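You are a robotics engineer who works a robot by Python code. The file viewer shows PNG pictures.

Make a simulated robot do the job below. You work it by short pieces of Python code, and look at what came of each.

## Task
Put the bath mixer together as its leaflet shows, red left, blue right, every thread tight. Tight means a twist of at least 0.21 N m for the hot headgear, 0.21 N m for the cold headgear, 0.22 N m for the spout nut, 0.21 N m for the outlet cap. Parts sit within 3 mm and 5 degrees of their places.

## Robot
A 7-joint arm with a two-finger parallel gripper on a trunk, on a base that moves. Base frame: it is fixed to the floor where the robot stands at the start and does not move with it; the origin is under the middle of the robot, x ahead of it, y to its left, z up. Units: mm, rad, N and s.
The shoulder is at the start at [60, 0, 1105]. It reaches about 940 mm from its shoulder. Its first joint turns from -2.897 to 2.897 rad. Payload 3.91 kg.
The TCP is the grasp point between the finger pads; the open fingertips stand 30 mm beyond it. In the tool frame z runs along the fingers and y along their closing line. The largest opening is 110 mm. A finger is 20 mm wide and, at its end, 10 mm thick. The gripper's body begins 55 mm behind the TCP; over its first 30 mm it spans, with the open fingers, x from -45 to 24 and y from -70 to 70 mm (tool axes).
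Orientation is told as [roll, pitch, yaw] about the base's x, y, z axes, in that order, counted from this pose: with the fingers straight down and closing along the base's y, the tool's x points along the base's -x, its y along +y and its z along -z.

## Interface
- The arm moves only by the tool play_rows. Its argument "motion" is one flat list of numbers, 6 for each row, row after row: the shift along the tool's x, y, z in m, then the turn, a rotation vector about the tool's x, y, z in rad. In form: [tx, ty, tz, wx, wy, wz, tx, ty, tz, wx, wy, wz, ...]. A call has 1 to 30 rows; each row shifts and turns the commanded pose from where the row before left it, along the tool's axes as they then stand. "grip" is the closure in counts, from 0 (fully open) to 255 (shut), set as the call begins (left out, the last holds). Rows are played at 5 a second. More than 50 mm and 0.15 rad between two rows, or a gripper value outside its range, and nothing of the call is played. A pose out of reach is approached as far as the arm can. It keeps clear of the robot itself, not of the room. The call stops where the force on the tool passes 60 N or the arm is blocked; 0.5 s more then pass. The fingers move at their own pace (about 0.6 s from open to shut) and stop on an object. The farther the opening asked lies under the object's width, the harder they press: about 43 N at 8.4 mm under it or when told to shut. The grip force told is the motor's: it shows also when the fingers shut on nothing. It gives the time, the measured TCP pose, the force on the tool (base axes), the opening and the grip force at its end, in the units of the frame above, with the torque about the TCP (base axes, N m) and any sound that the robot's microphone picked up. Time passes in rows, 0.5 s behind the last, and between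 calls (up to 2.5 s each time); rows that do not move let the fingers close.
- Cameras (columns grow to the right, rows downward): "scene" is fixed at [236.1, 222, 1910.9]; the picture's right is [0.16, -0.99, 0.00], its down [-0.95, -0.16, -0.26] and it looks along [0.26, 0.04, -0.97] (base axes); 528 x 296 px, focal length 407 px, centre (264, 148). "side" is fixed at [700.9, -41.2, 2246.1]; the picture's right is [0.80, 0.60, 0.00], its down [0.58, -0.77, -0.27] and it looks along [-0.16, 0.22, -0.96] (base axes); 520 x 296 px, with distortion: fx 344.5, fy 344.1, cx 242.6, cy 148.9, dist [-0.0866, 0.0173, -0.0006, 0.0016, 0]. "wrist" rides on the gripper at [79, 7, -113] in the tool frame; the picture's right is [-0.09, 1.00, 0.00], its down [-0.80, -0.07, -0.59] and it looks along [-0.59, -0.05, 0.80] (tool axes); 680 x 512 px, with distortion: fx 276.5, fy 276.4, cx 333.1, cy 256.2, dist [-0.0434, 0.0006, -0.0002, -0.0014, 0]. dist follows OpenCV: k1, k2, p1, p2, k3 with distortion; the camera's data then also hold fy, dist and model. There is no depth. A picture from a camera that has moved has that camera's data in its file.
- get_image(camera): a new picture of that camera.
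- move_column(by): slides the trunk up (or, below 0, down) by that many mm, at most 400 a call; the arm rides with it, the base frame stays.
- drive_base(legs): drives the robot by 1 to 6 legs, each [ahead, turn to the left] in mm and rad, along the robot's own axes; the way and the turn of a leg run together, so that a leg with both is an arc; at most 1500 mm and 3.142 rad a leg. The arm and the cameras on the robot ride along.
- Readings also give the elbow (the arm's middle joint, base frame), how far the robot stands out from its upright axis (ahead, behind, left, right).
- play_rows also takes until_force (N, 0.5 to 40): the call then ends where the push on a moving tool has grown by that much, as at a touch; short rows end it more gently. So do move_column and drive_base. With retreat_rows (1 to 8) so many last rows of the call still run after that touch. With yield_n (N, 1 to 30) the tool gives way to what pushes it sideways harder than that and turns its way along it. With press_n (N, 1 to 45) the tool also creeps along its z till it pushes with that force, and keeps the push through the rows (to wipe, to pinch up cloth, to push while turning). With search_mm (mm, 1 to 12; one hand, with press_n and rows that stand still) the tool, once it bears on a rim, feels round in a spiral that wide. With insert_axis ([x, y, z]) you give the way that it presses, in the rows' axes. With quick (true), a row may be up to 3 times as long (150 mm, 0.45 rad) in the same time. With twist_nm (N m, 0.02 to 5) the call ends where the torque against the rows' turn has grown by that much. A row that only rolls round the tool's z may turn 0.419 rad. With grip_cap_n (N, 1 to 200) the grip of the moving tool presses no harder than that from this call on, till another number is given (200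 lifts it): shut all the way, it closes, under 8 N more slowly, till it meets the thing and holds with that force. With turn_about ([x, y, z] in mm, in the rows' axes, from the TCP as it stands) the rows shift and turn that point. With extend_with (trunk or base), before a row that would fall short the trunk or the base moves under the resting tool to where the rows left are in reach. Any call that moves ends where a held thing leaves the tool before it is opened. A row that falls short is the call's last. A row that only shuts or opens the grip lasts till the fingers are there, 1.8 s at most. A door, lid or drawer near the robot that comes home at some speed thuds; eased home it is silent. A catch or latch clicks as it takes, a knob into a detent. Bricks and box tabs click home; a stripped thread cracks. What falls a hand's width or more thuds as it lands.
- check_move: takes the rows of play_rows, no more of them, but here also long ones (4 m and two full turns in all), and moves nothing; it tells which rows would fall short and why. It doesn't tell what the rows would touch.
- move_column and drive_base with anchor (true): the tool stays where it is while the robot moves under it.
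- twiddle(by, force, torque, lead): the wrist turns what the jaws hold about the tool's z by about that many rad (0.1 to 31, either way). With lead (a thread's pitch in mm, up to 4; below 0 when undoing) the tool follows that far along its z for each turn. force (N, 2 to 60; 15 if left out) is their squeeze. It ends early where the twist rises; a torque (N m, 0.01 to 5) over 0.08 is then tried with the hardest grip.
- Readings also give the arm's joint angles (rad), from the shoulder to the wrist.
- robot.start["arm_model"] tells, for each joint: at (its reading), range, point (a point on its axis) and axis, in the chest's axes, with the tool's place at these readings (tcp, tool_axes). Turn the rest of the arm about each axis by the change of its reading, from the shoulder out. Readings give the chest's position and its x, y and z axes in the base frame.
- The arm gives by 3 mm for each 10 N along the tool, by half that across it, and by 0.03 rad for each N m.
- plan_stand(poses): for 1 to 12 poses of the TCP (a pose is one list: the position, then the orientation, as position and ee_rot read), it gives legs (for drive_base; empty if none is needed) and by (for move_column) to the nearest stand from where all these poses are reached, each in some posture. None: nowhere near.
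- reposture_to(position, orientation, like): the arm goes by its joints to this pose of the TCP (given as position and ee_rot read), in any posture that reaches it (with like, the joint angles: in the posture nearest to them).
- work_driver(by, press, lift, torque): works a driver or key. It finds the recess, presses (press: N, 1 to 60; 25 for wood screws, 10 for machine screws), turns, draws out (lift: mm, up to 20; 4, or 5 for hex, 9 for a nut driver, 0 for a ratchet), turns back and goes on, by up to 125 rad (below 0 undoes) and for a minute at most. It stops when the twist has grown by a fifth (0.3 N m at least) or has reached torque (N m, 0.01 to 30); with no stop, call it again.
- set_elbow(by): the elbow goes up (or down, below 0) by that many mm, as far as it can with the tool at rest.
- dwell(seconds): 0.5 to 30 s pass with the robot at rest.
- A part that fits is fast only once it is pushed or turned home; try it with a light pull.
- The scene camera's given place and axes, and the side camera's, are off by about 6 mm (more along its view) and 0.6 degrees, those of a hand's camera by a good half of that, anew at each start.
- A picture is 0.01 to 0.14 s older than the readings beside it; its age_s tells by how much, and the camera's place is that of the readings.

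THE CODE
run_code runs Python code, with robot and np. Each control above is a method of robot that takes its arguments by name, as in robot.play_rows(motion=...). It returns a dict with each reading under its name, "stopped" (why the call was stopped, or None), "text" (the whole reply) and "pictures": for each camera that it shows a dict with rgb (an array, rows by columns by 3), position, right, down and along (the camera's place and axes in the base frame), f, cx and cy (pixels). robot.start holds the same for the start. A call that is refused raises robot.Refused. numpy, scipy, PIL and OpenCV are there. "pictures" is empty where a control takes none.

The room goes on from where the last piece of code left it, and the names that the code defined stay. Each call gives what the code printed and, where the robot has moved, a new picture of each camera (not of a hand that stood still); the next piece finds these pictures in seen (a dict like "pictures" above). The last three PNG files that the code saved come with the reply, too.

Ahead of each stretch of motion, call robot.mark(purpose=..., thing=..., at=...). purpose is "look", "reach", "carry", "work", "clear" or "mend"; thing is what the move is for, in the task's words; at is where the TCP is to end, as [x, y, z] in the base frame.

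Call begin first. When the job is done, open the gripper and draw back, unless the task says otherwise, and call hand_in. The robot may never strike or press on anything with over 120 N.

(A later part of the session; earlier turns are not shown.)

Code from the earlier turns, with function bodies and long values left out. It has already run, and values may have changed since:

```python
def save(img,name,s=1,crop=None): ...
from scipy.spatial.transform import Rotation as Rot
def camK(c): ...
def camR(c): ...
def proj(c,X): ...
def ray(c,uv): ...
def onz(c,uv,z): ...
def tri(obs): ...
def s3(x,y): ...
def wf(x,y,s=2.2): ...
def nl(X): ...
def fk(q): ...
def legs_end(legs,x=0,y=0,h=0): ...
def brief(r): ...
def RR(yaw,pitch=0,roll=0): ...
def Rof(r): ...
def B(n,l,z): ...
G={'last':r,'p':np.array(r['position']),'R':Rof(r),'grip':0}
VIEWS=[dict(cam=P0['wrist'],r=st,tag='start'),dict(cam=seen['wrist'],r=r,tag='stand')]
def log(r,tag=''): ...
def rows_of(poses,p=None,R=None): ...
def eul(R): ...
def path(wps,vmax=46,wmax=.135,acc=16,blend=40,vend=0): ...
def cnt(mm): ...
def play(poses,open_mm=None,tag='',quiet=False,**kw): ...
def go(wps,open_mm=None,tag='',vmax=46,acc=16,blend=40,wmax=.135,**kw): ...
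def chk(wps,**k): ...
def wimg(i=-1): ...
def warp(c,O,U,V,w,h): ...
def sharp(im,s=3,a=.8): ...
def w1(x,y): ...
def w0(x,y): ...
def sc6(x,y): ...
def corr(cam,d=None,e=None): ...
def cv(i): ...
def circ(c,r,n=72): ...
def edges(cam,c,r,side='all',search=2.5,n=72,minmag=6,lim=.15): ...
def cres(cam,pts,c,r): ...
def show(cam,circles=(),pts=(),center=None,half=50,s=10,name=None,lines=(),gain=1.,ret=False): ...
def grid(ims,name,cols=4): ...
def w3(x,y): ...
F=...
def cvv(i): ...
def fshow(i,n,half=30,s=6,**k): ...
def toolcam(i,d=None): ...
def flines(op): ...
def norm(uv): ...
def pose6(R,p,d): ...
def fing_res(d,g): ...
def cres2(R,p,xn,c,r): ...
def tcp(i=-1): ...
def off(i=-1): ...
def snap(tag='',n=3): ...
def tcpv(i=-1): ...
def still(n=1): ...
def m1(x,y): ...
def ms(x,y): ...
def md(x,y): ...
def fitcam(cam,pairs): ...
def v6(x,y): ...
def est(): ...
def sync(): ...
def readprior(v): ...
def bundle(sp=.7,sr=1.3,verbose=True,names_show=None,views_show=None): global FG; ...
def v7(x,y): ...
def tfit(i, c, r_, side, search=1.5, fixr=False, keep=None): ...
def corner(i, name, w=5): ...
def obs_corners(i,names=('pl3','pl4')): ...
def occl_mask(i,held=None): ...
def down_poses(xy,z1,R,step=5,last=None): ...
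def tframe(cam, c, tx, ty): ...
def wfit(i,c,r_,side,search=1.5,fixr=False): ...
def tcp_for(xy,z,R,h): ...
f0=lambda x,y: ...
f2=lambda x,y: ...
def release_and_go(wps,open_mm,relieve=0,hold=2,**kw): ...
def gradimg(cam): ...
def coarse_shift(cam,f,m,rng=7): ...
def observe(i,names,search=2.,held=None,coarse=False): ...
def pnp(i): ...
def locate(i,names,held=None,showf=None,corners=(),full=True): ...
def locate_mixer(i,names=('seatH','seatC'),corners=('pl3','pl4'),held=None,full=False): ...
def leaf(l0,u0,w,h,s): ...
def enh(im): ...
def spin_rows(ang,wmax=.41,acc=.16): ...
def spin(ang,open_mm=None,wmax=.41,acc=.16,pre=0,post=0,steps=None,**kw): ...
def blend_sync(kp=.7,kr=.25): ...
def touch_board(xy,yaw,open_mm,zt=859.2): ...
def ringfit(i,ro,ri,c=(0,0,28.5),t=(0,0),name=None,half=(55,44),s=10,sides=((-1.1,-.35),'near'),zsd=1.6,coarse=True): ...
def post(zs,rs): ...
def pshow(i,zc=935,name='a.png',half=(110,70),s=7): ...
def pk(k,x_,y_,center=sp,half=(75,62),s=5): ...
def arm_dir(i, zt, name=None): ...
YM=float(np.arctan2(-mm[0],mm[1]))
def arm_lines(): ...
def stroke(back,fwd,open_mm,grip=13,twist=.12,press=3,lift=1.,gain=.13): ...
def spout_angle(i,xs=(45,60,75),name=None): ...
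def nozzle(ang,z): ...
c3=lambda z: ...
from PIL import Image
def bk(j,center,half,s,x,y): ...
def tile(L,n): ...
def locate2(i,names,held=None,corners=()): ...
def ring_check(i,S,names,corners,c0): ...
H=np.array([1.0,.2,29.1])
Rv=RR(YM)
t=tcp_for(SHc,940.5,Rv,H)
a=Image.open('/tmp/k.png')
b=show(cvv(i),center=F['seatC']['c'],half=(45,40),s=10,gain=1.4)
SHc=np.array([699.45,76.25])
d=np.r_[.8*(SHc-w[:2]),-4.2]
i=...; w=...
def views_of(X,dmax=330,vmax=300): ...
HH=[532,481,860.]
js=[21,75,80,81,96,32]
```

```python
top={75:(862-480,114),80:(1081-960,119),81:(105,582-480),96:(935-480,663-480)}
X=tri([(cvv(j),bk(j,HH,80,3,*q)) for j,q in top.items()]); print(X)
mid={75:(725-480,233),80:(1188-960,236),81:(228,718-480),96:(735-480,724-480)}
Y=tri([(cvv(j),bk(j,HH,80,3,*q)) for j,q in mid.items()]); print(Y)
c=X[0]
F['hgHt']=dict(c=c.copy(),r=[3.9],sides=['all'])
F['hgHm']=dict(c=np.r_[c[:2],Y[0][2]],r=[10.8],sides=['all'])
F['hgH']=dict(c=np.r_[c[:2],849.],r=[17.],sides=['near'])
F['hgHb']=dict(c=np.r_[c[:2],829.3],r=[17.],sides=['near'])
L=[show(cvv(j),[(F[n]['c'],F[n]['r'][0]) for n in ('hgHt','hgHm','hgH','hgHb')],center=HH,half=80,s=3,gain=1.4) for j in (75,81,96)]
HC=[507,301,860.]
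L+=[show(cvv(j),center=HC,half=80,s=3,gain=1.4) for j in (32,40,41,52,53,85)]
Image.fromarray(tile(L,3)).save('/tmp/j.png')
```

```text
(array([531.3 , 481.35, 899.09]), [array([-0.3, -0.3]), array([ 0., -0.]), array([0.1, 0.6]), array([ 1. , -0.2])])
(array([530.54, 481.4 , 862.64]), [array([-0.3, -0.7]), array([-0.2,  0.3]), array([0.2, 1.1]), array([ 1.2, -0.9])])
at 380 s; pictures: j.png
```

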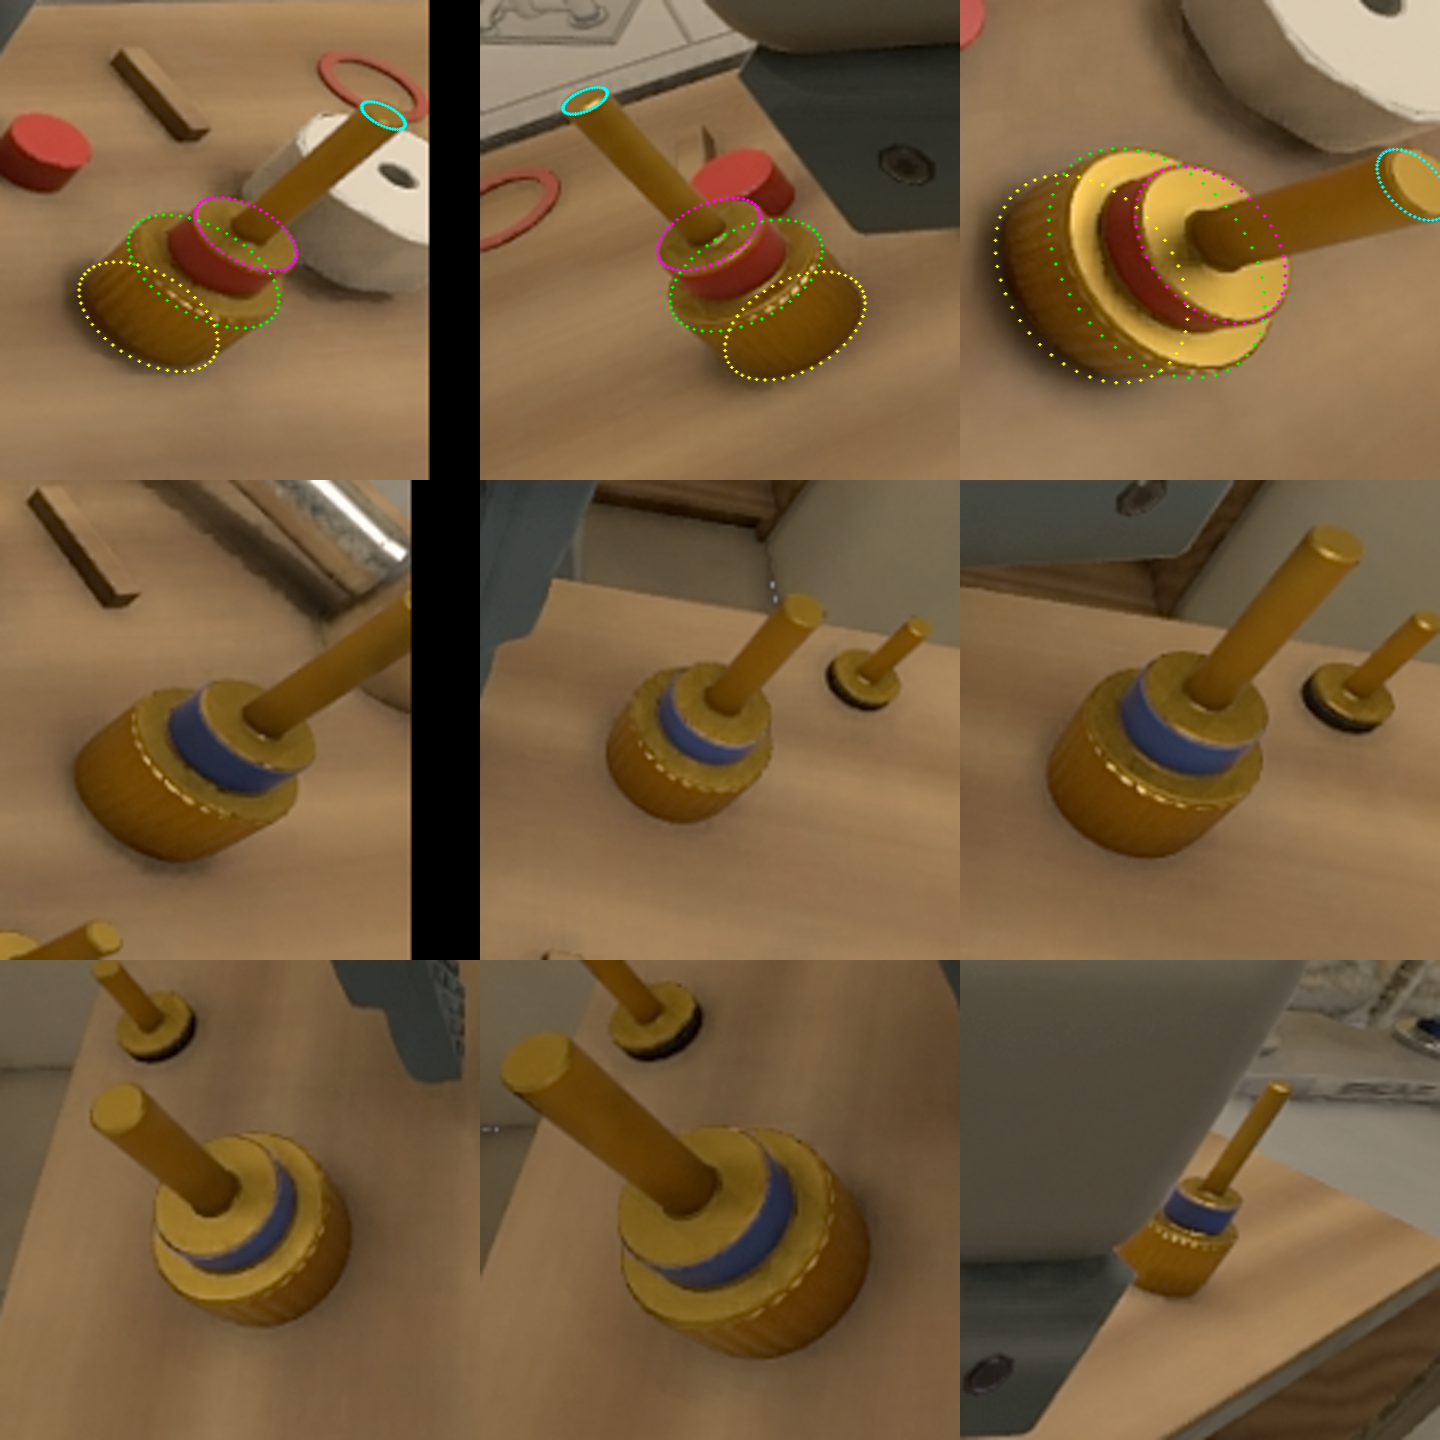

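```python
F.pop('hgH'); F.pop('hgHb'); F['hgHm']['c'][2]=863.3; F['hgHm']['r']=[11.]
for j in (75,80,81,96,97): observe(j,['hgHt','hgHm'],1.3)
top={40:(801-480,607-480),41:(1338-960,541-480),52:(116,1108-960),53:(537-480,1064-960),85:(1279-960,1087-960)}
X=tri([(cvv(j),bk(j,HC,80,3,*q)) for j,q in top.items()]); print(X)
F['hgCt']=dict(c=X[0].copy(),r=[3.9],sides=['all']); F['hgCm']=dict(c=np.r_[X[0][:2],863.3],r=[11.],sides=['all'])
for j in (32,40,41,52,53): observe(j,['hgCt','hgCm'],1.3)
bundle(verbose=False)
for n in ('hgHt','hgHm','hgCt','hgCm'): print(n,F[n]['c'],F[n]['r'])
J=F['hgHm']['c']
robot.mark(purpose='reach',thing='hot headgear (red band)',at=[float(J[0]),float(J[1]),865.])
G['p']=G['p']+[.9,0,1.9]
r=release_and_go([(np.r_[G['p'][:2],975],YM+.1),(np.r_[J[:2],962],1.35),(np.r_[J[:2],893],1.35)],50,relieve=-.8,hold=2,blend=20)
snap('hgH hover'); i=len(VIEWS)-1
p,R=locate(i,['hgHm','hgHt','blue'],showf=['hgHm','hgHt'])
show(cvv(i),[(F['hgHt']['c'],4),(F['hgHm']['c'],11),(np.r_[J[:2],851],16.3),(np.r_[J[:2],829.3],16.3)],center=F['hgHm']['c'],half=60,s=7,gain=1.4,name='/tmp/j.png');
```

```text
(array([504.18, 300.11, 899.98]), [array([-0.7, -0.8]), array([ 1. , -0.3]), array([-0.5, -0.2]), array([0.7, 0.6]), array([-0.7,  0.1])])
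hgHt [531.14 481.42 899.64] [np.float64(3.966638289854127)]
hgHm [531.26 481.3  862.99] [np.float64(10.784332567379359)]
hgCt [503.99 300.27 899.71] [np.float64(3.954294136809004)]
hgCm [504.34 300.19 862.74] [np.float64(10.993427073248828)]
{'stopped': None, 'time': 384.0, 'position': [527.9, 480.1, 892.3], 'ee_rot': [-0.002, 0.001, 1.353], 'ft_force': [-1.6, -0.4, -0.1], 'torque': [-0.02, -0.02, -0.02], 'opening': 50.0, 'finger_force': 0.1}
  | joint angles: [-0.257, 0.712, 0.23, 1.878, -0.278, 0.581, -0.356] | joints allow a turn about the tool's z of: [4.538, -3.316]
  meas-cmd [-3.36 -1.2  -0.7 ] [-1.4 -1.7  3. ]
view 102 hgH hover tcp [527.03 479.17 889.7 ] eul [-0.0019, 0.0002, 1.3524] off [-4.23 -2.12 -3.3 ]
vis tcp [527.56 480.4  890.77] [-0.0023, 0.0002, 1.3532] EV [-0.15  1.71 -0.07  0.03 -0.11  0.88] mad 0.32 {'hgHm': [0.0, -3.0], 'hgHt': [-0.5, -2.5], 'blue': [-0.5, -1.0]}
  hgHm [531.26 481.03 862.72] [10.82] +- [0.16 0.15 0.31] in tool [-1.42 -3.42 28.06]
  hgHt [531.18 481.16 899.43] [3.98] +- [0.16 0.16 0.31] in tool [-1.52 -3.4  -8.65]
at 384 s; pictures: scene, wrist, side, j.png
```

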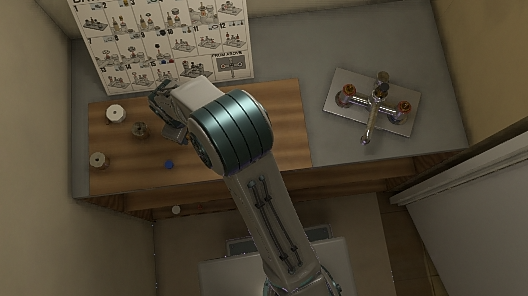

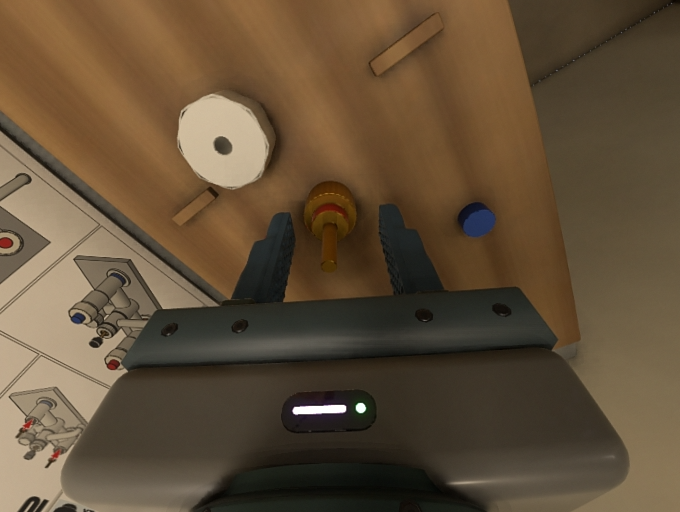

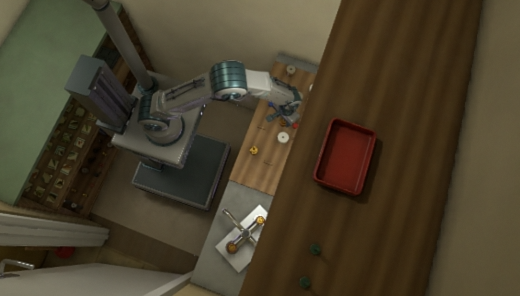

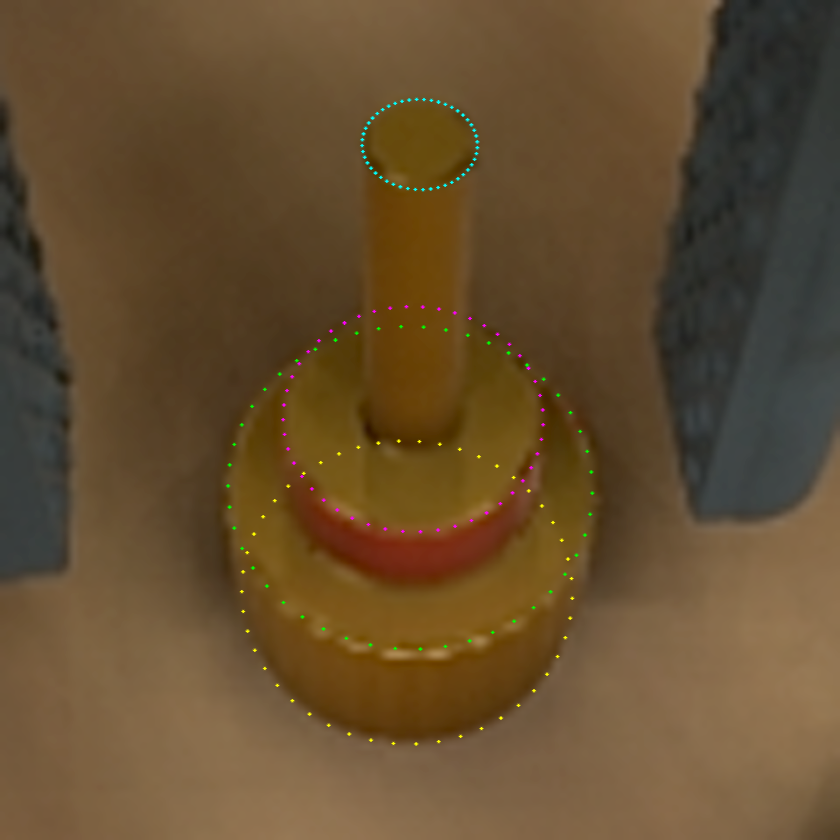

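```python
G['p']=G['p']+.8*(p-G['p'])
J=F['hgHm']['c'].copy()
r=go([(np.r_[J[:2],878],1.35),(np.r_[J[:2],865.],1.35)],open_mm=42,blend=5)
snap('hgH grasp'); i=len(VIEWS)-1
p,R=locate2(i,['hgHm','hgHt','blue'])
d=R.T@(J-p)
if np.linalg.norm(d[:2])<1.6:
    r=robot.play_rows(motion=[0.]*6,grip=255,grip_cap_n=15); log(r); brief(r)
    snap('hgH shut'); i=len(VIEWS)-1
    p,R=locate2(i,['blue'])
hz=(R.T@(F['hgHm']['c']-p))[2]
c1,r1,p1=tfit(i,[d[0],0,hz],10.85,'all',search=2.,fixr=True); c2,r2,p2=tfit(i,[d[0],0,hz-36.8],3.97,'all',search=2.,fixr=True); print(c1,c2)
show(toolcam(i),[(c1,r1),(c2,r2),(c1+[0,0,12],16.4),(c1+[0,0,33.5],16.4)],[p1,p2],center=c1,half=70,s=7,gain=1.5,name='/tmp/j.png');
```

```text
{'stopped': None, 'time': 385.6, 'position': [532.0, 481.9, 866.6], 'ee_rot': [0.0, 0.003, 1.353], 'ft_force': [0.4, 0.3, -0.4], 'torque': [0.0, -0.02, 0.01], 'opening': 42.8, 'finger_force': 0.0}
  | joint angles: [-0.265, 0.771, 0.213, 1.857, -0.291, 0.543, -0.349] | joints allow a turn about the tool's z of: [4.538, -3.316]
  meas-cmd [0.74 0.87 1.6 ] [-2.9  0.7  3. ]
view 103 hgH grasp tcp [532.12 480.64 864.88] eul [-0.0015, 0.0005, 1.3518] off [ 0.86 -0.39 -0.12]
vis tcp [532.25 481.49 865.59] [-0.0019, 0.0015, 1.3533] mad 0.44 in tool [0.66 0.87 2.87]
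{'stopped': None, 'time': 386.9, 'position': [532.0, 481.7, 866.5], 'ee_rot': [0.0, 0.003, 1.354], 'ft_force': [-0.2, -0.2, 0.6], 'torque': [0.0, -0.02, 0.02], 'opening': 30.9, 'finger_force': 12.6}
  | mean force: [-0.17, 0.21, 0.16] | joint angles: [-0.264, 0.771, 0.213, 1.859, -0.29, 0.543, -0.351] | joints allow a turn about the tool's z of: [4.538, -3.316]
view 104 hgH shut tcp [532.18 480.39 864.87] eul [-0.0006, 0.0004, 1.3524] off [ 0.92 -0.65 -0.13]
vis tcp [531.92 481.11 865.08] [-0.0006, 0.0014, 1.3529] mad 0.37 in tool [-18.2  101.67  24.48]
[1.28 0.26 2.36] [  0.66   0.38 -34.44]
at 387 s; pictures: scene, wrist, side, j.png
```

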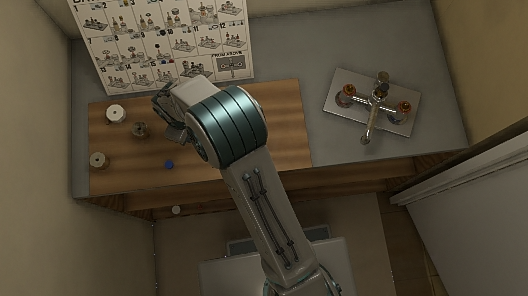

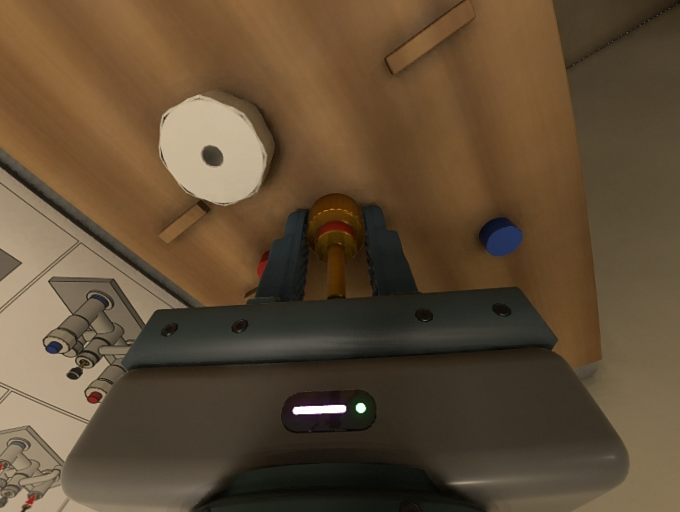

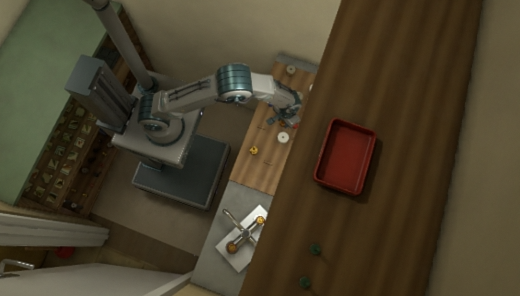

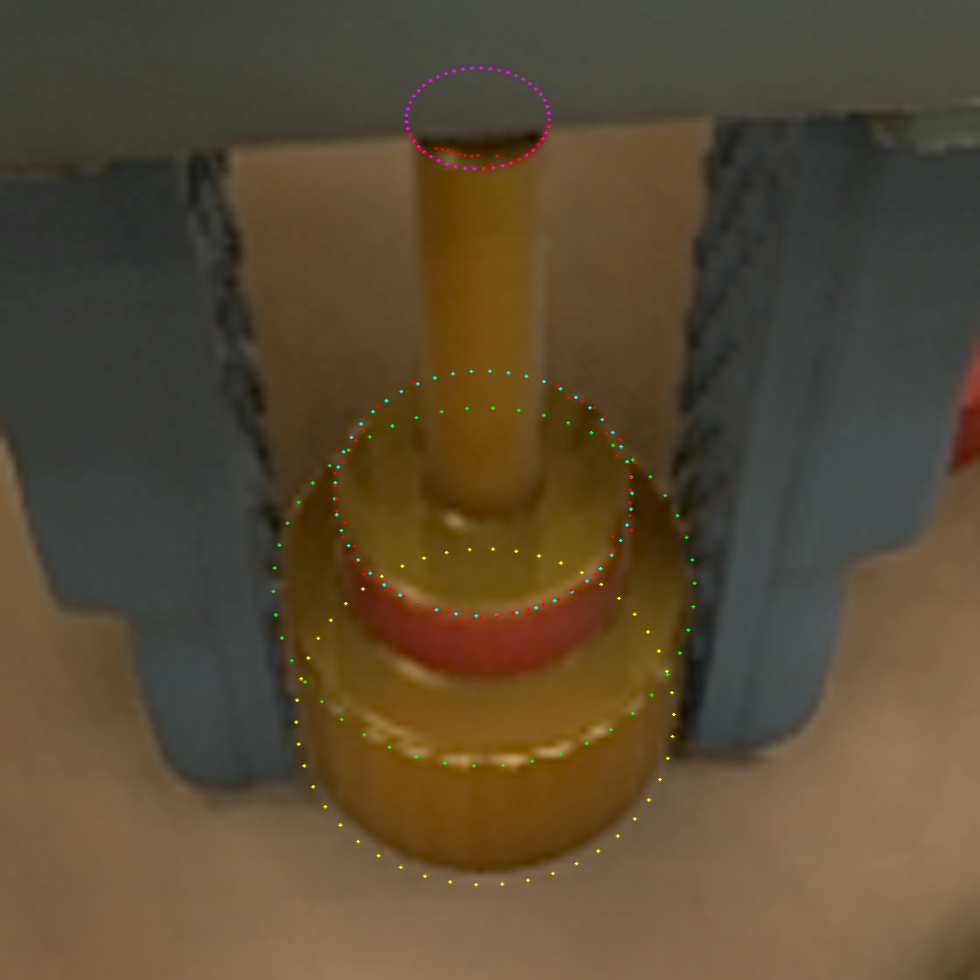

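```python
H=np.array([.8,.25,36.2])
robot.mark(purpose='carry',thing='hot headgear, onto the left seat',at=[float(SHc[0]),float(SHc[1]),942.])
Y0=YM+np.pi
Rv=RR(Y0); t=tcp_for(SHc,960.5,Rv,H)
r=go([(np.r_[G['p'][:2],950],1.35),(np.r_[t[:2],1000],Y0),(t,Y0)],blend=28)
snap('hgH over'); i=len(VIEWS)-1
p,R=locate_mixer(i,names=('seatC',),corners=('pl3','pl4'),held=(17,-35,37))
c1,r1,p1=tfit(i,[H[0],H[1],2.7],10.85,'all',search=2.,fixr=True); print(c1)
print('bottom',p+R@H,SHc)
S3=np.r_[SHc,907.]
show(cvv(i),[(S3,12.2),(S3-[0,0,6.5],17.2),(p+R@H,16.),(p+R@c1,10.85)],center=p+R@H,half=60,s=8,gain=1.5,name='/tmp/j.png');
```

```text
{'stopped': None, 'time': 390.7, 'position': [701.3, 77.1, 963.6], 'ee_rot': [0.0, 0.0, 2.981], 'ft_force': [0.0, 0.5, -2.7], 'torque': [-0.02, 0.01, 0.0], 'opening': 30.9, 'finger_force': 12.5}
  | joint angles: [0.89, 0.733, 0.627, 1.714, -0.541, 0.873, -2.674] | joints allow a turn about the tool's z of: [6.283, -0.698]
  meas-cmd [2.6  0.47 3.1 ] [0.  0.  5.9]
view 105 hgH over tcp [700.91  78.12 961.78] eul [0.0009, 0.0001, 2.9797] off [2.2  1.49 1.28]
vis tcp [701.11  77.26 962.02] [0.0015, 0.0, 2.9787] EV [ 0.8  -0.2  -0.44  0.04  0.12 -1.14] mad 0.32 {'seatC': [-0.5, 0.0]}
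[0.96 0.27 2.7 ]
bottom [701.85  76.83 925.82] [699.45  76.25]
at 391 s; pictures: scene, wrist, side, j.png
```

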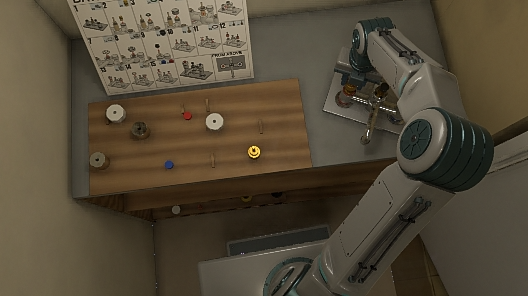

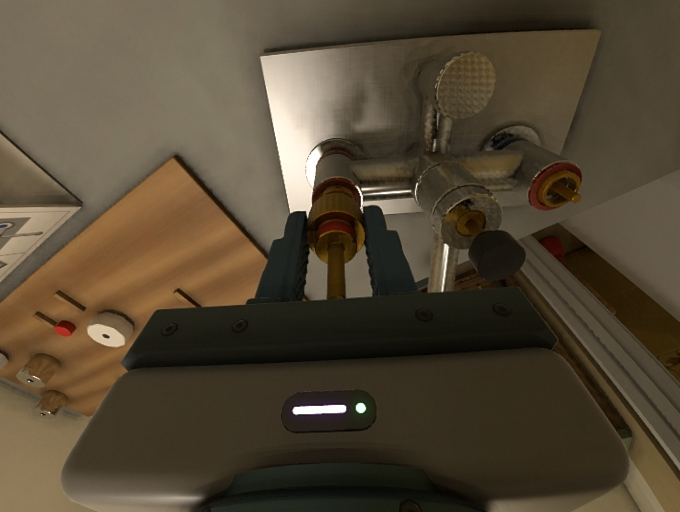

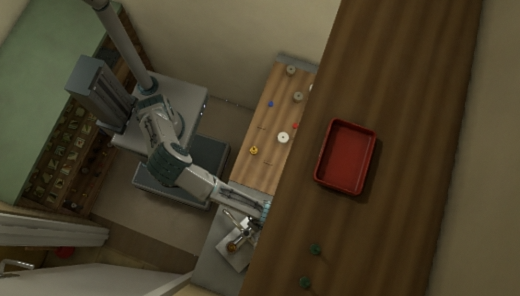

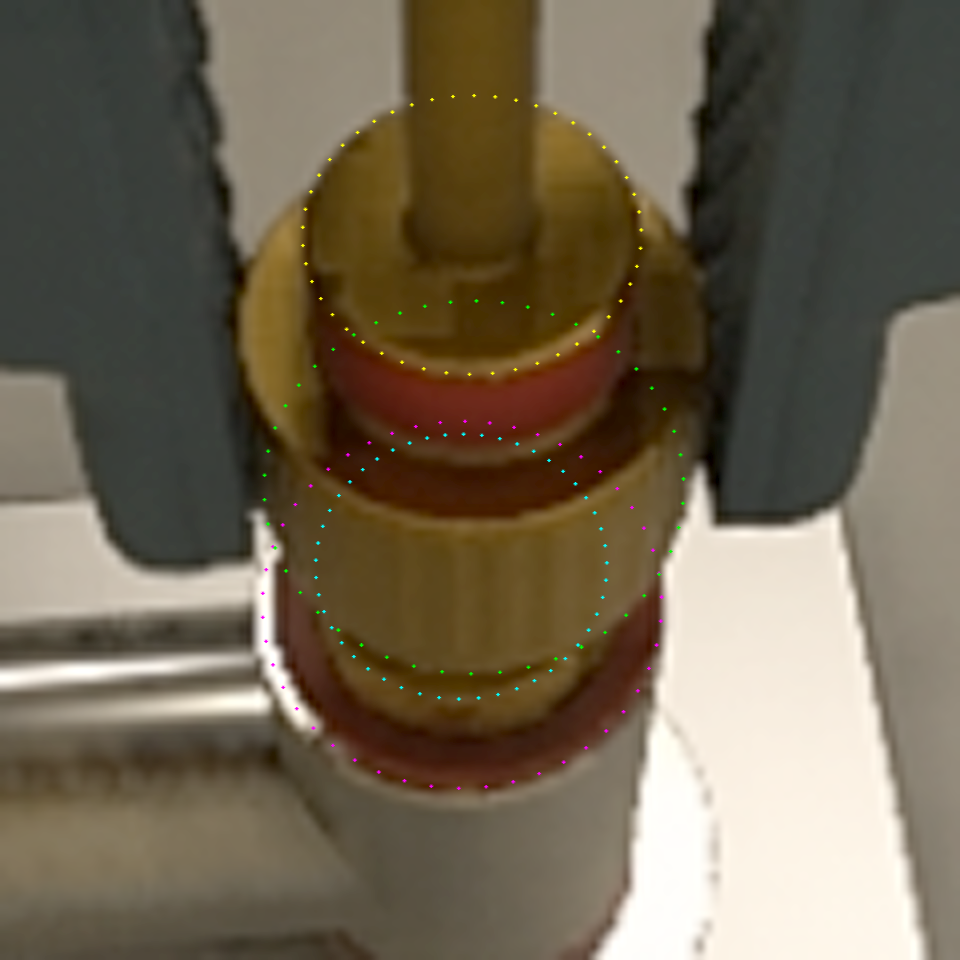

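```python
print(G['last']['elbow'],nl(np.array(G['last']['elbow'])))
H=np.array([.9,.25,36.2])
w=p+R@H
G['p']=G['p']+np.r_[.85*(w[:2]-SHc)+(tcp_for(SHc,0,G['R'],H)[:2]-G['p'][:2]),.8*(p[2]-G['p'][2])]
t=tcp_for(SHc,945.3,G['R'],H)
r=play(down_poses(t,t[2],G['R'],step=3.5),until_force=3)
snap('hgH near'); i=len(VIEWS)-1
p,R=locate_mixer(i,names=('seatC',),corners=('pl3','pl4'),held=(17,-35,37))
c1,r1,p1=tfit(i,[H[0],H[1],2.7],10.85,'all',search=2.,fixr=True); print(c1)
w=p+R@H; print('bottom',w,w[:2]-SHc)
show(cvv(i),[(S3,12.2),(S3-[0,0,8],17.5),(p+R@H,16.),(p+R@c1,10.85)],center=p+R@H,half=60,s=8,gain=1.5,name='/tmp/j.png');
```

```text
[419.6, 9.7, 1368.2] [ 404.  -113.7 1368.2]
Traceback (most recent call last):
  File "code134", line 7, in <module>
    r=play(down_poses(t,t[2],G['R'],step=3.5),until_force=3)
           ~~~~~~~~~~^^^^^^^^^^^^^^^^^^^^^^^^
  File "code25", line 34, in down_poses
    f=min(1,k/max(1,min(2,n-1))); out.append((np.r_[G['p'][:2]+(np.array(xy)-G['p'][:2])*f,z0+(z1-z0)*k/n],R))
                                                                ~~~~~~~~~~~~^~~~~~~~~~~
ValueError: operands could not be broadcast together with shapes (3,) (2,)
at 391 s; pictures: none, as the robot has not moved
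```

```python
print(G['p'],t)
r=play(down_poses(t[:2],t[2],G['R'],step=3.5),until_force=3)
snap('hgH near'); i=len(VIEWS)-1
p,R=locate_mixer(i,names=('seatC',),corners=('pl3','pl4'),held=(17,-35,37))
c1,r1,p1=tfit(i,[H[0],H[1],2.7],10.85,'all',search=2.,fixr=True); print(c1)
w=p+R@H; print('bottom',w,w[:2]-SHc)
show(cvv(i),[(S3,12.2),(S3-[0,0,8],17.5),(p+R@H,16.),(p+R@c1,10.85)],center=p+R@H,half=60,s=8,gain=1.5,name='/tmp/j.png');
```

```text
[700.73  77.13 961.72] [698.6   76.65 945.3 ]
{'stopped': None, 'time': 392.1, 'position': [701.3, 78.0, 946.4], 'ee_rot': [0.002, 0.0, 2.981], 'ft_force': [0.3, -0.1, -2.2], 'torque': [0.0, 0.02, 0.01], 'opening': 30.9, 'finger_force': 13.0}
  | joint angles: [0.878, 0.756, 0.609, 1.724, -0.559, 0.841, -2.658] | joints allow a turn about the tool's z of: [6.283, -0.698]
  meas-cmd [2.7  1.35 1.1 ] [-2.   0.3  5.9]
view 106 hgH near tcp [701.2   79.02 944.6 ] eul [0.0014, -0.0002, 2.9777] off [ 2.6   2.37 -0.7 ]
vis tcp [700.54  78.47 945.97] [0.0029, -0.0007, 2.9777] EV [ 0.53  1.16 -0.8   0.44 -1.22 -0.84] mad 0.26 {'seatC': [-1.0, -2.0]}
[0.97 0.25 2.7 ]
bottom [701.34  77.98 909.77] [1.89 1.73]
at 392 s; pictures: scene, wrist, side, j.png
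```

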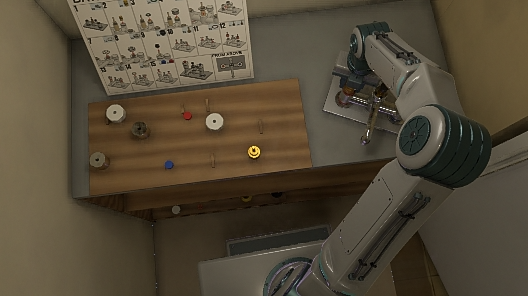

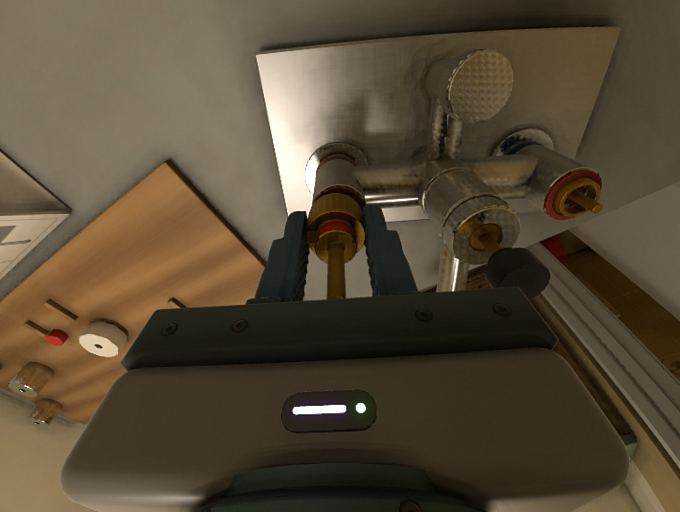

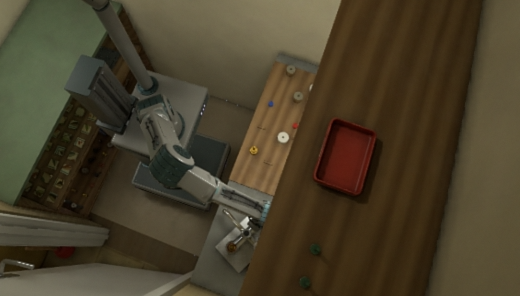

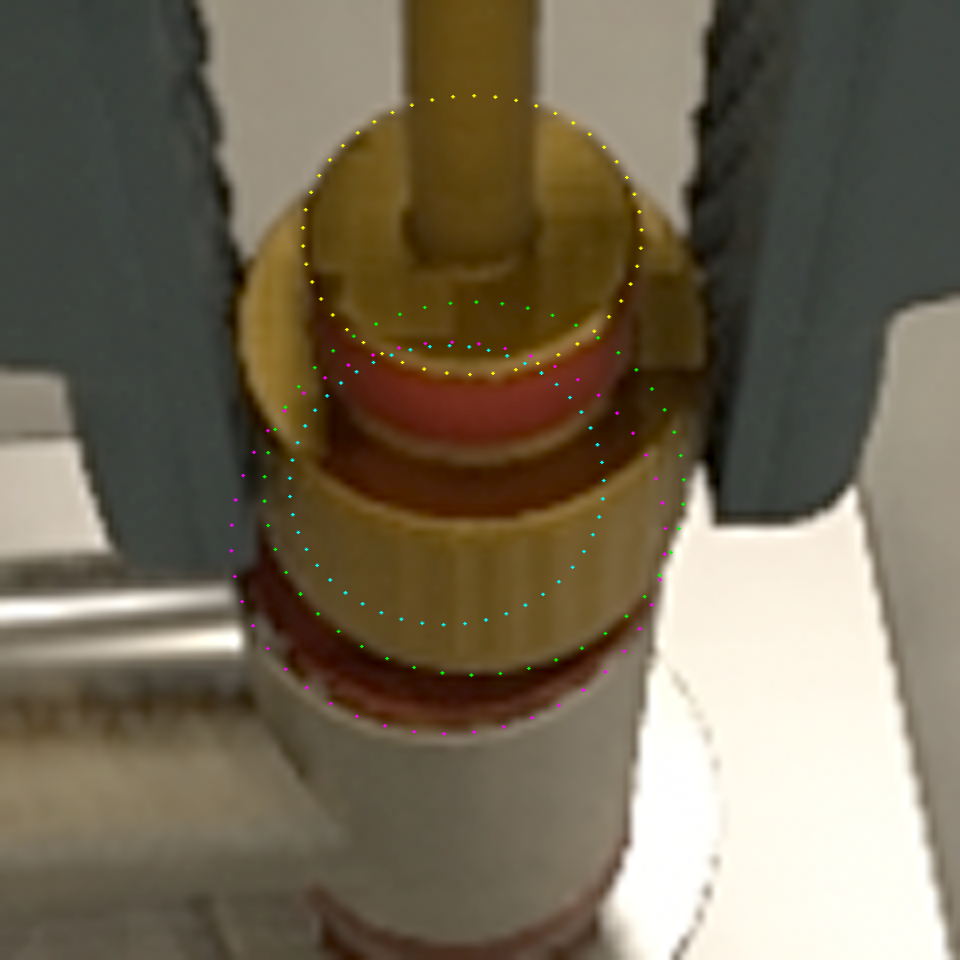

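```python
def hg_check(i,S,names,corners,H,hz=2.7):
    p,R=locate_mixer(i,names=names,corners=corners,held=(17,-35,37))
    c1,r1,p1=tfit(i,[H[0],H[1],hz],10.85,'all',search=2.,fixr=True); print('in tool',c1)
    w=p+R@np.r_[c1[:2],H[2]]; print('bottom',w,w[:2]-S); S3=np.r_[S,907.]
    show(cvv(i),[(S3,12.2),(S3-[0,0,8],17.5),(w,16.),(p+R@c1,10.85)],center=w,half=50,s=8,gain=1.5,name='/tmp/j.png')
    return p,R,w
d=np.r_[.9*(SHc-w[:2]),-1.]
G['p']=G['p']-d*[1,1,0]
r=play([(G['p']+d*.6,G['R']),(G['p']+d,G['R'])])
snap('hgH centred'); i=len(VIEWS)-1
p,R,w=hg_check(i,SHc,('seatC',),('pl3','pl4'),H)
```

```text
{'stopped': None, 'time': 392.7, 'position': [698.8, 76.8, 945.7], 'ee_rot': [0.0, 0.0, 2.979], 'ft_force': [0.1, 0.5, -1.8], 'torque': [0.0, 0.02, 0.01], 'opening': 30.9, 'finger_force': 12.4}
  | joint angles: [0.881, 0.754, 0.609, 1.731, -0.559, 0.838, -2.66] | joints allow a turn about the tool's z of: [6.283, -0.698]
  meas-cmd [0.2  0.15 1.4 ] [0.  0.  3.9]
view 107 hgH centred tcp [698.09  77.39 945.04] eul [0.0029, -0.0007, 2.9787] off [-0.51  0.74  0.74]
vis tcp [698.76  76.84 945.3 ] [0.0031, -0.0001, 2.9771] EV [ 0.48 -0.38 -0.67 -0.67  0.86 -1.29] mad 0.27 {'seatC': [-1.0, 0.0]}
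in tool [0.93 0.23 2.7 ]
bottom [699.62  76.35 909.1 ] [0.17 0.1 ]
at 393 s; pictures: scene, wrist, side, j.png
```

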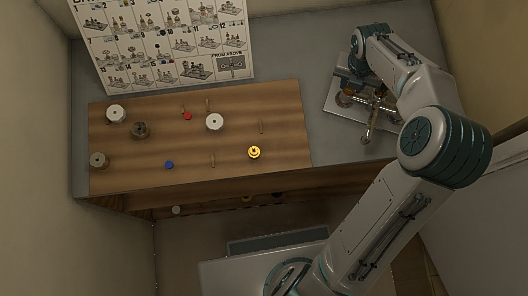

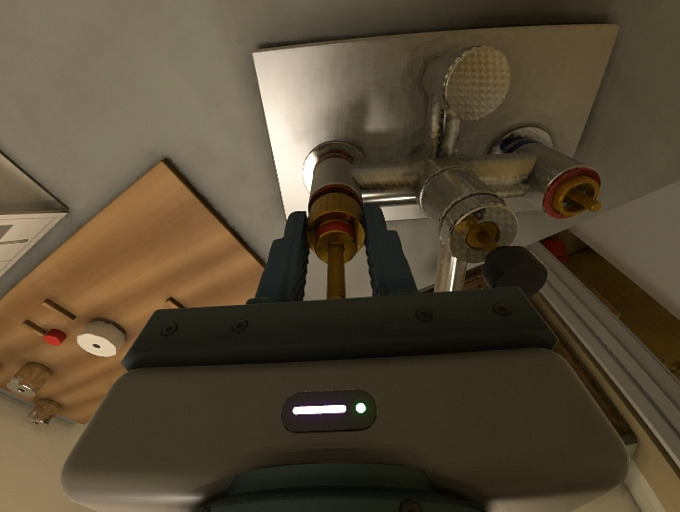

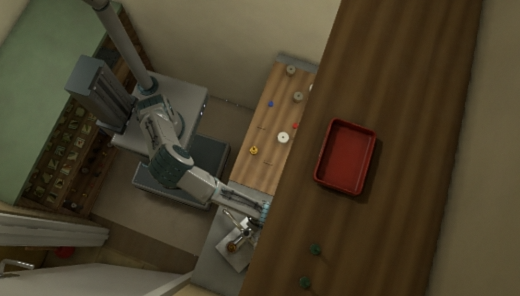

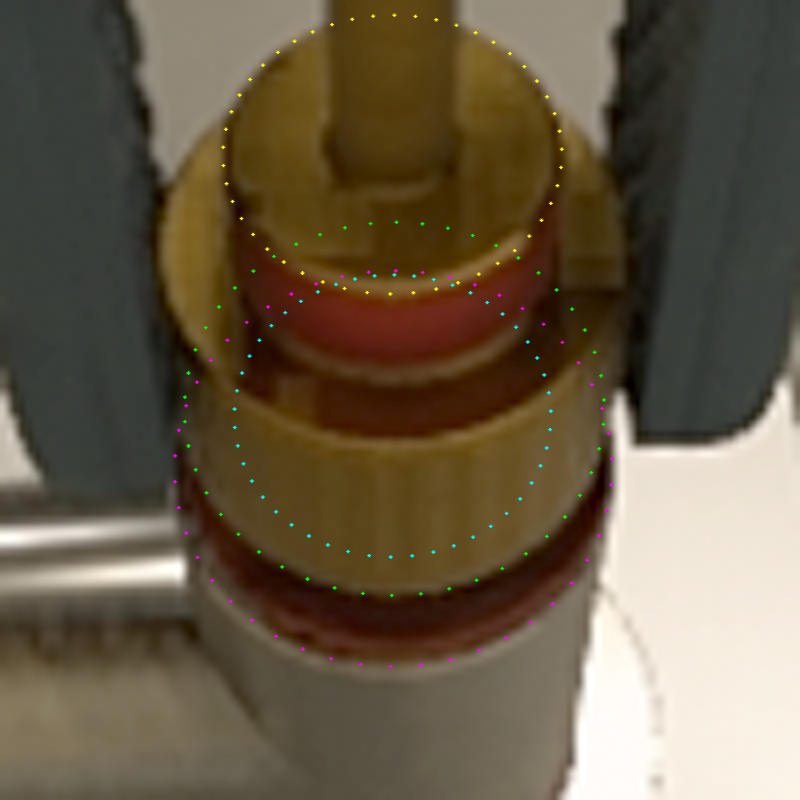

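```python
r=play([(G['p']-[0,0,d_],G['R']) for d_ in (1.3,2.6,3.9,5.2,6.5,7.8,9)],until_force=4)
G['p'][2]=r['position'][2]-.5
snap('hgH down'); i=len(VIEWS)-1
p,R,w=hg_check(i,SHc,('seatC',),('pl3','pl4'),H)
```

```text
{'stopped': "stopped in row 3: the force on the tool changed by as much as was asked; the commanded pose now lies on the row's line, as far along as the tool got", 'time': 393.8, 'position': [699.3, 76.1, 943.4], 'ee_rot': [0.0, 0.0, 2.979], 'ft_force': [-0.9, 1.3, -2.9], 'torque': [0.01, -0.07, -0.03], 'opening': 30.9, 'finger_force': 12.6}
  | joint angles: [0.881, 0.756, 0.607, 1.731, -0.56, 0.834, -2.658] | joints allow a turn about the tool's z of: [6.283, -0.698] | stopped in row 3: the force on the tool changed by as much as was asked; the commanded pose now lies on the row's line, as far along as the tool got
  meas-cmd [ 0.7  -0.55  8.1 ] [0.  0.  3.9]
view 108 hgH down tcp [698.11  77.03 943.25] eul [0.0003, 0.0006, 2.9777] off [-0.49  0.38  0.35]
vis tcp [698.69  76.29 943.81] [0.0015, 0.0005, 2.9769] EV [ 0.5  -0.27 -0.89  0.05 -0.46 -1.41] mad 0.28 {'seatC': [-1.5, -0.5]}
in tool [1.51 0.31 2.7 ]
bottom [700.14  75.68 907.61] [ 0.69 -0.57]
at 394 s; pictures: scene, wrist, side, j.png
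```

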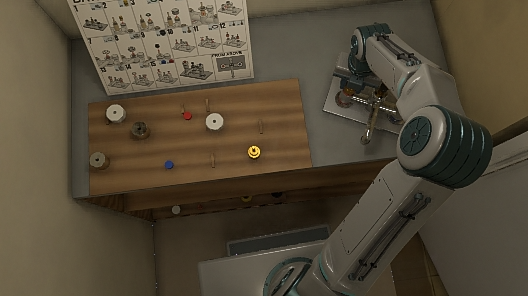

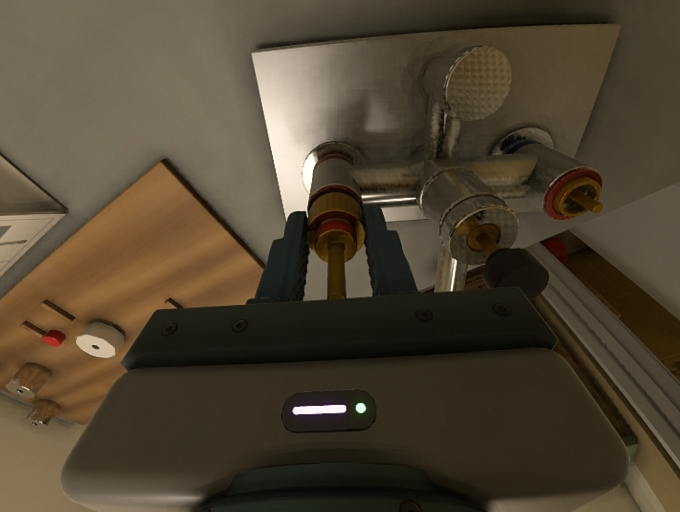

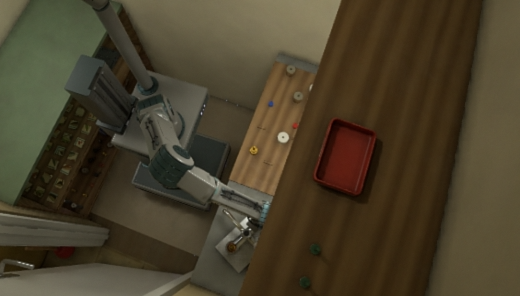

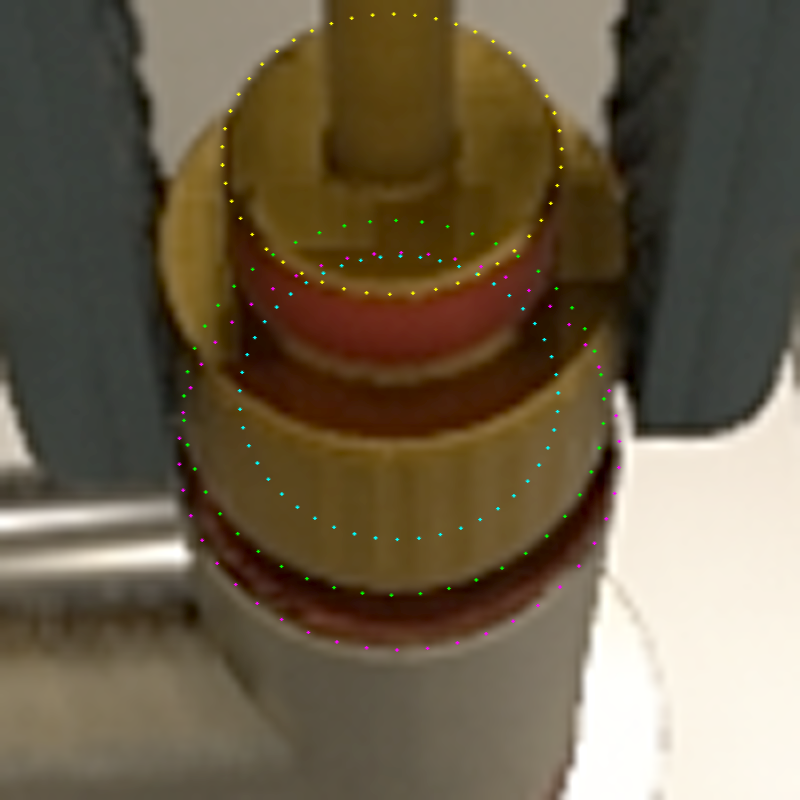

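```python
robot.mark(purpose='work',thing='hot headgear (screw on)',at=[float(SHc[0]),float(SHc[1]),937.])
try:
    r=spin(6.15,press_n=4,twist_nm=.15,turn_about=[1.1,.2,0.])
except robot.Refused as e:
    print('refused',e); r=spin(6.15,press_n=4,twist_nm=.15)
snap('hgH s1'); i=len(VIEWS)-1
p,R,w=hg_check(i,SHc,('seatC',),('pl3','pl4'),H)
```

```text
{'stopped': None, 'time': 398.0, 'position': [698.8, 76.7, 942.9], 'ee_rot': [-0.001, 0.004, 3.107], 'ft_force': [1.8, 0.6, 1.5], 'torque': [-0.03, -0.07, 0.01], 'opening': 30.9, 'finger_force': 12.4}
  | joint angles: [-0.134, 0.857, -0.85, 1.733, 0.791, 0.93, 2.461] | joints allow a turn about the tool's z of: [0.698, -6.283]
view 109 hgH s1 tcp [697.38  76.86 942.12] eul [-0.0016, -0.0001, 3.1089] off [-1.23  0.22 -0.78]
no corner 109 pl3
vis tcp [698.66  76.4  942.2 ] [-0.0006, 0.0016, 3.1077] EV [ 0.3  -0.77 -0.86 -1.81 -0.03 -1.48] mad 0.24 {'seatC': [-1.0, 1.0]}
in tool [1.62 0.24 2.7 ]
bottom [700.33  76.12 906.01] [ 0.88 -0.13]
at 398 s; pictures: scene, wrist, side, j.png
```

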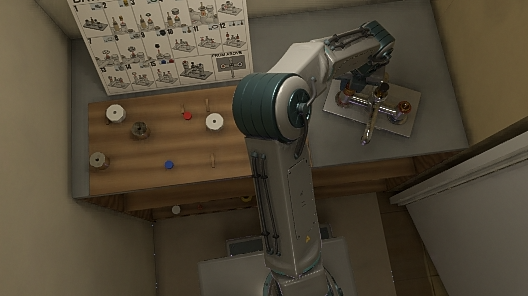

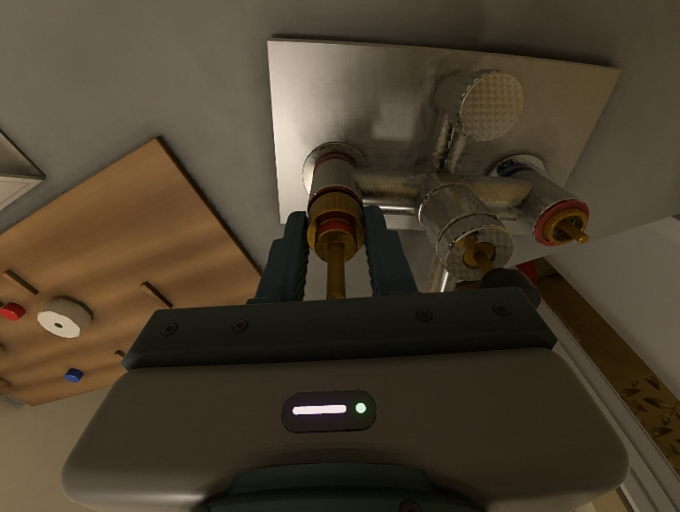

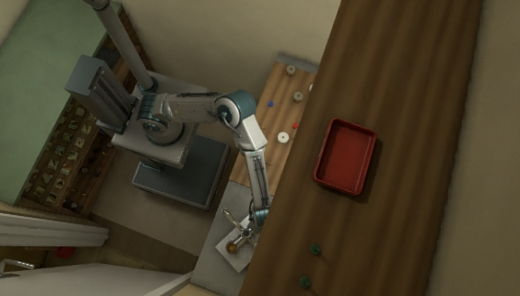

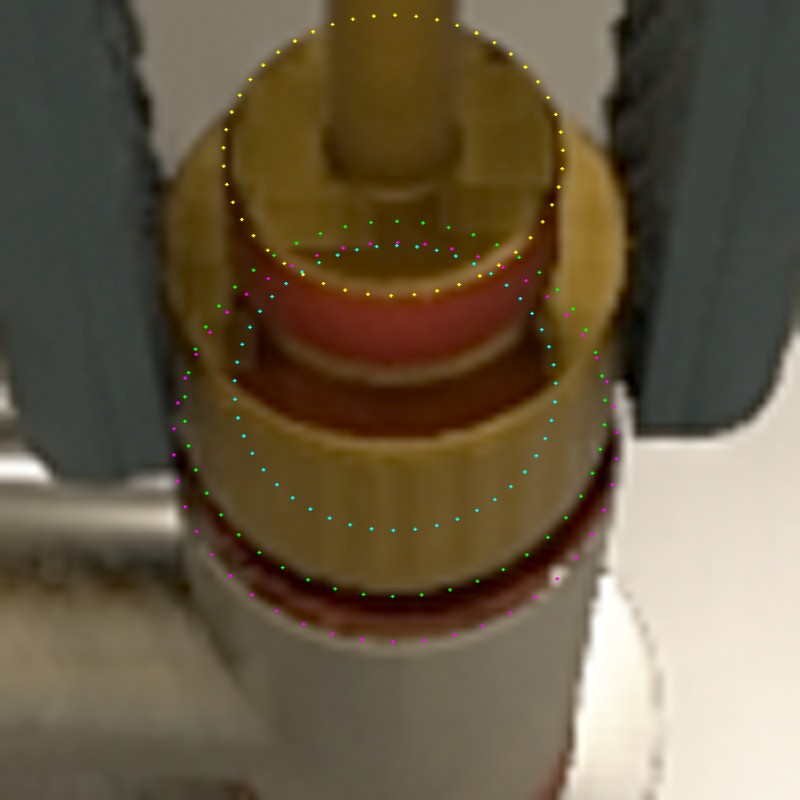

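```python
def stroke2(back,fwd,open_mm,shift=(0,0),grip=13,twist=.12,press=3,lift=1.,gain=.13):
    f=np.array(G['last']['ft_force']); sh=G['R'].T@np.array([gain*f[0]+shift[0],gain*f[1]+shift[1],lift])/1000
    rows=[float(v) for v in sh]+[0,0,0]+[x for w in spin_rows(-back) for x in (0,0,0,0,0,float(w))]
    r=robot.play_rows(motion=rows,grip=cnt(open_mm)); log(r); G['R']=G['R']@Rot.from_rotvec([0,0,-back]).as_matrix()
    if r['stopped']: brief(r); return r
    r=robot.play_rows(motion=[0.]*6,grip=255,grip_cap_n=grip); log(r); print('grip',r['opening'],r['finger_force'],r['ft_force'],r['torque'],r['position'],r['ee_rot'])
    return spin(fwd,press_n=press,twist_nm=twist)
r=stroke2(6.15,6.15,41,shift=(.6,-.1),lift=1.5)
if not r['stopped']: r=stroke2(6.15,6.15,41,lift=1.2)
snap('hgH s3'); i=len(VIEWS)-1
p,R,w=hg_check(i,SHc,('seatC',),('pl3','pl4'),H)
```

```text
grip 32.2 11.2 [0.0, 0.6, 0.5] [-0.02, 0.0, -0.01] [699.3, 76.8, 943.0] [-0.002, 0.001, 2.982]
{'stopped': None, 'time': 407.1, 'position': [700.6, 74.4, 940.3], 'ee_rot': [-0.002, 0.003, 3.112], 'ft_force': [-0.4, 0.3, 2.2], 'torque': [0.01, 0.04, -0.01], 'opening': 31.9, 'finger_force': 11.6}
  | joint angles: [-0.127, 0.855, -0.838, 1.73, 0.784, 0.925, 2.463] | joints allow a turn about the tool's z of: [0.698, -6.283]
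grip 32.5 12.8 [0.1, 0.3, -0.5] [0.04, -0.02, 0.0] [700.9, 74.4, 940.1] [-0.003, -0.004, 2.98]
{'stopped': None, 'time': 416.5, 'position': [700.0, 76.5, 939.2], 'ee_rot': [-0.005, 0.006, 3.11], 'ft_force': [-1.0, 0.0, 2.0], 'torque': [-0.08, 0.0, 0.07], 'opening': 32.4, 'finger_force': 12.8}
  | joint angles: [-0.122, 0.855, -0.829, 1.733, 0.785, 0.916, 2.463] | joints allow a turn about the tool's z of: [0.698, -6.283]
view 110 hgH s3 tcp [698.81  77.71 938.35] eul [-0.0055, 0.0062, 3.1085] off [ 0.21  1.07 -4.55]
no corner 110 pl3
vis tcp [699.21  76.22 938.84] [-0.0038, 0.0059, 3.1084] EV [ 1.24 -0.19 -0.74  0.13 -1.36 -1.06] mad 0.28 {'seatC': [-2.0, -0.5]}
in tool [0.55 0.18 2.7 ]
bottom [699.97  76.15 902.65] [ 0.52 -0.1 ]
at 416 s; pictures: scene, wrist, side, j.png
```

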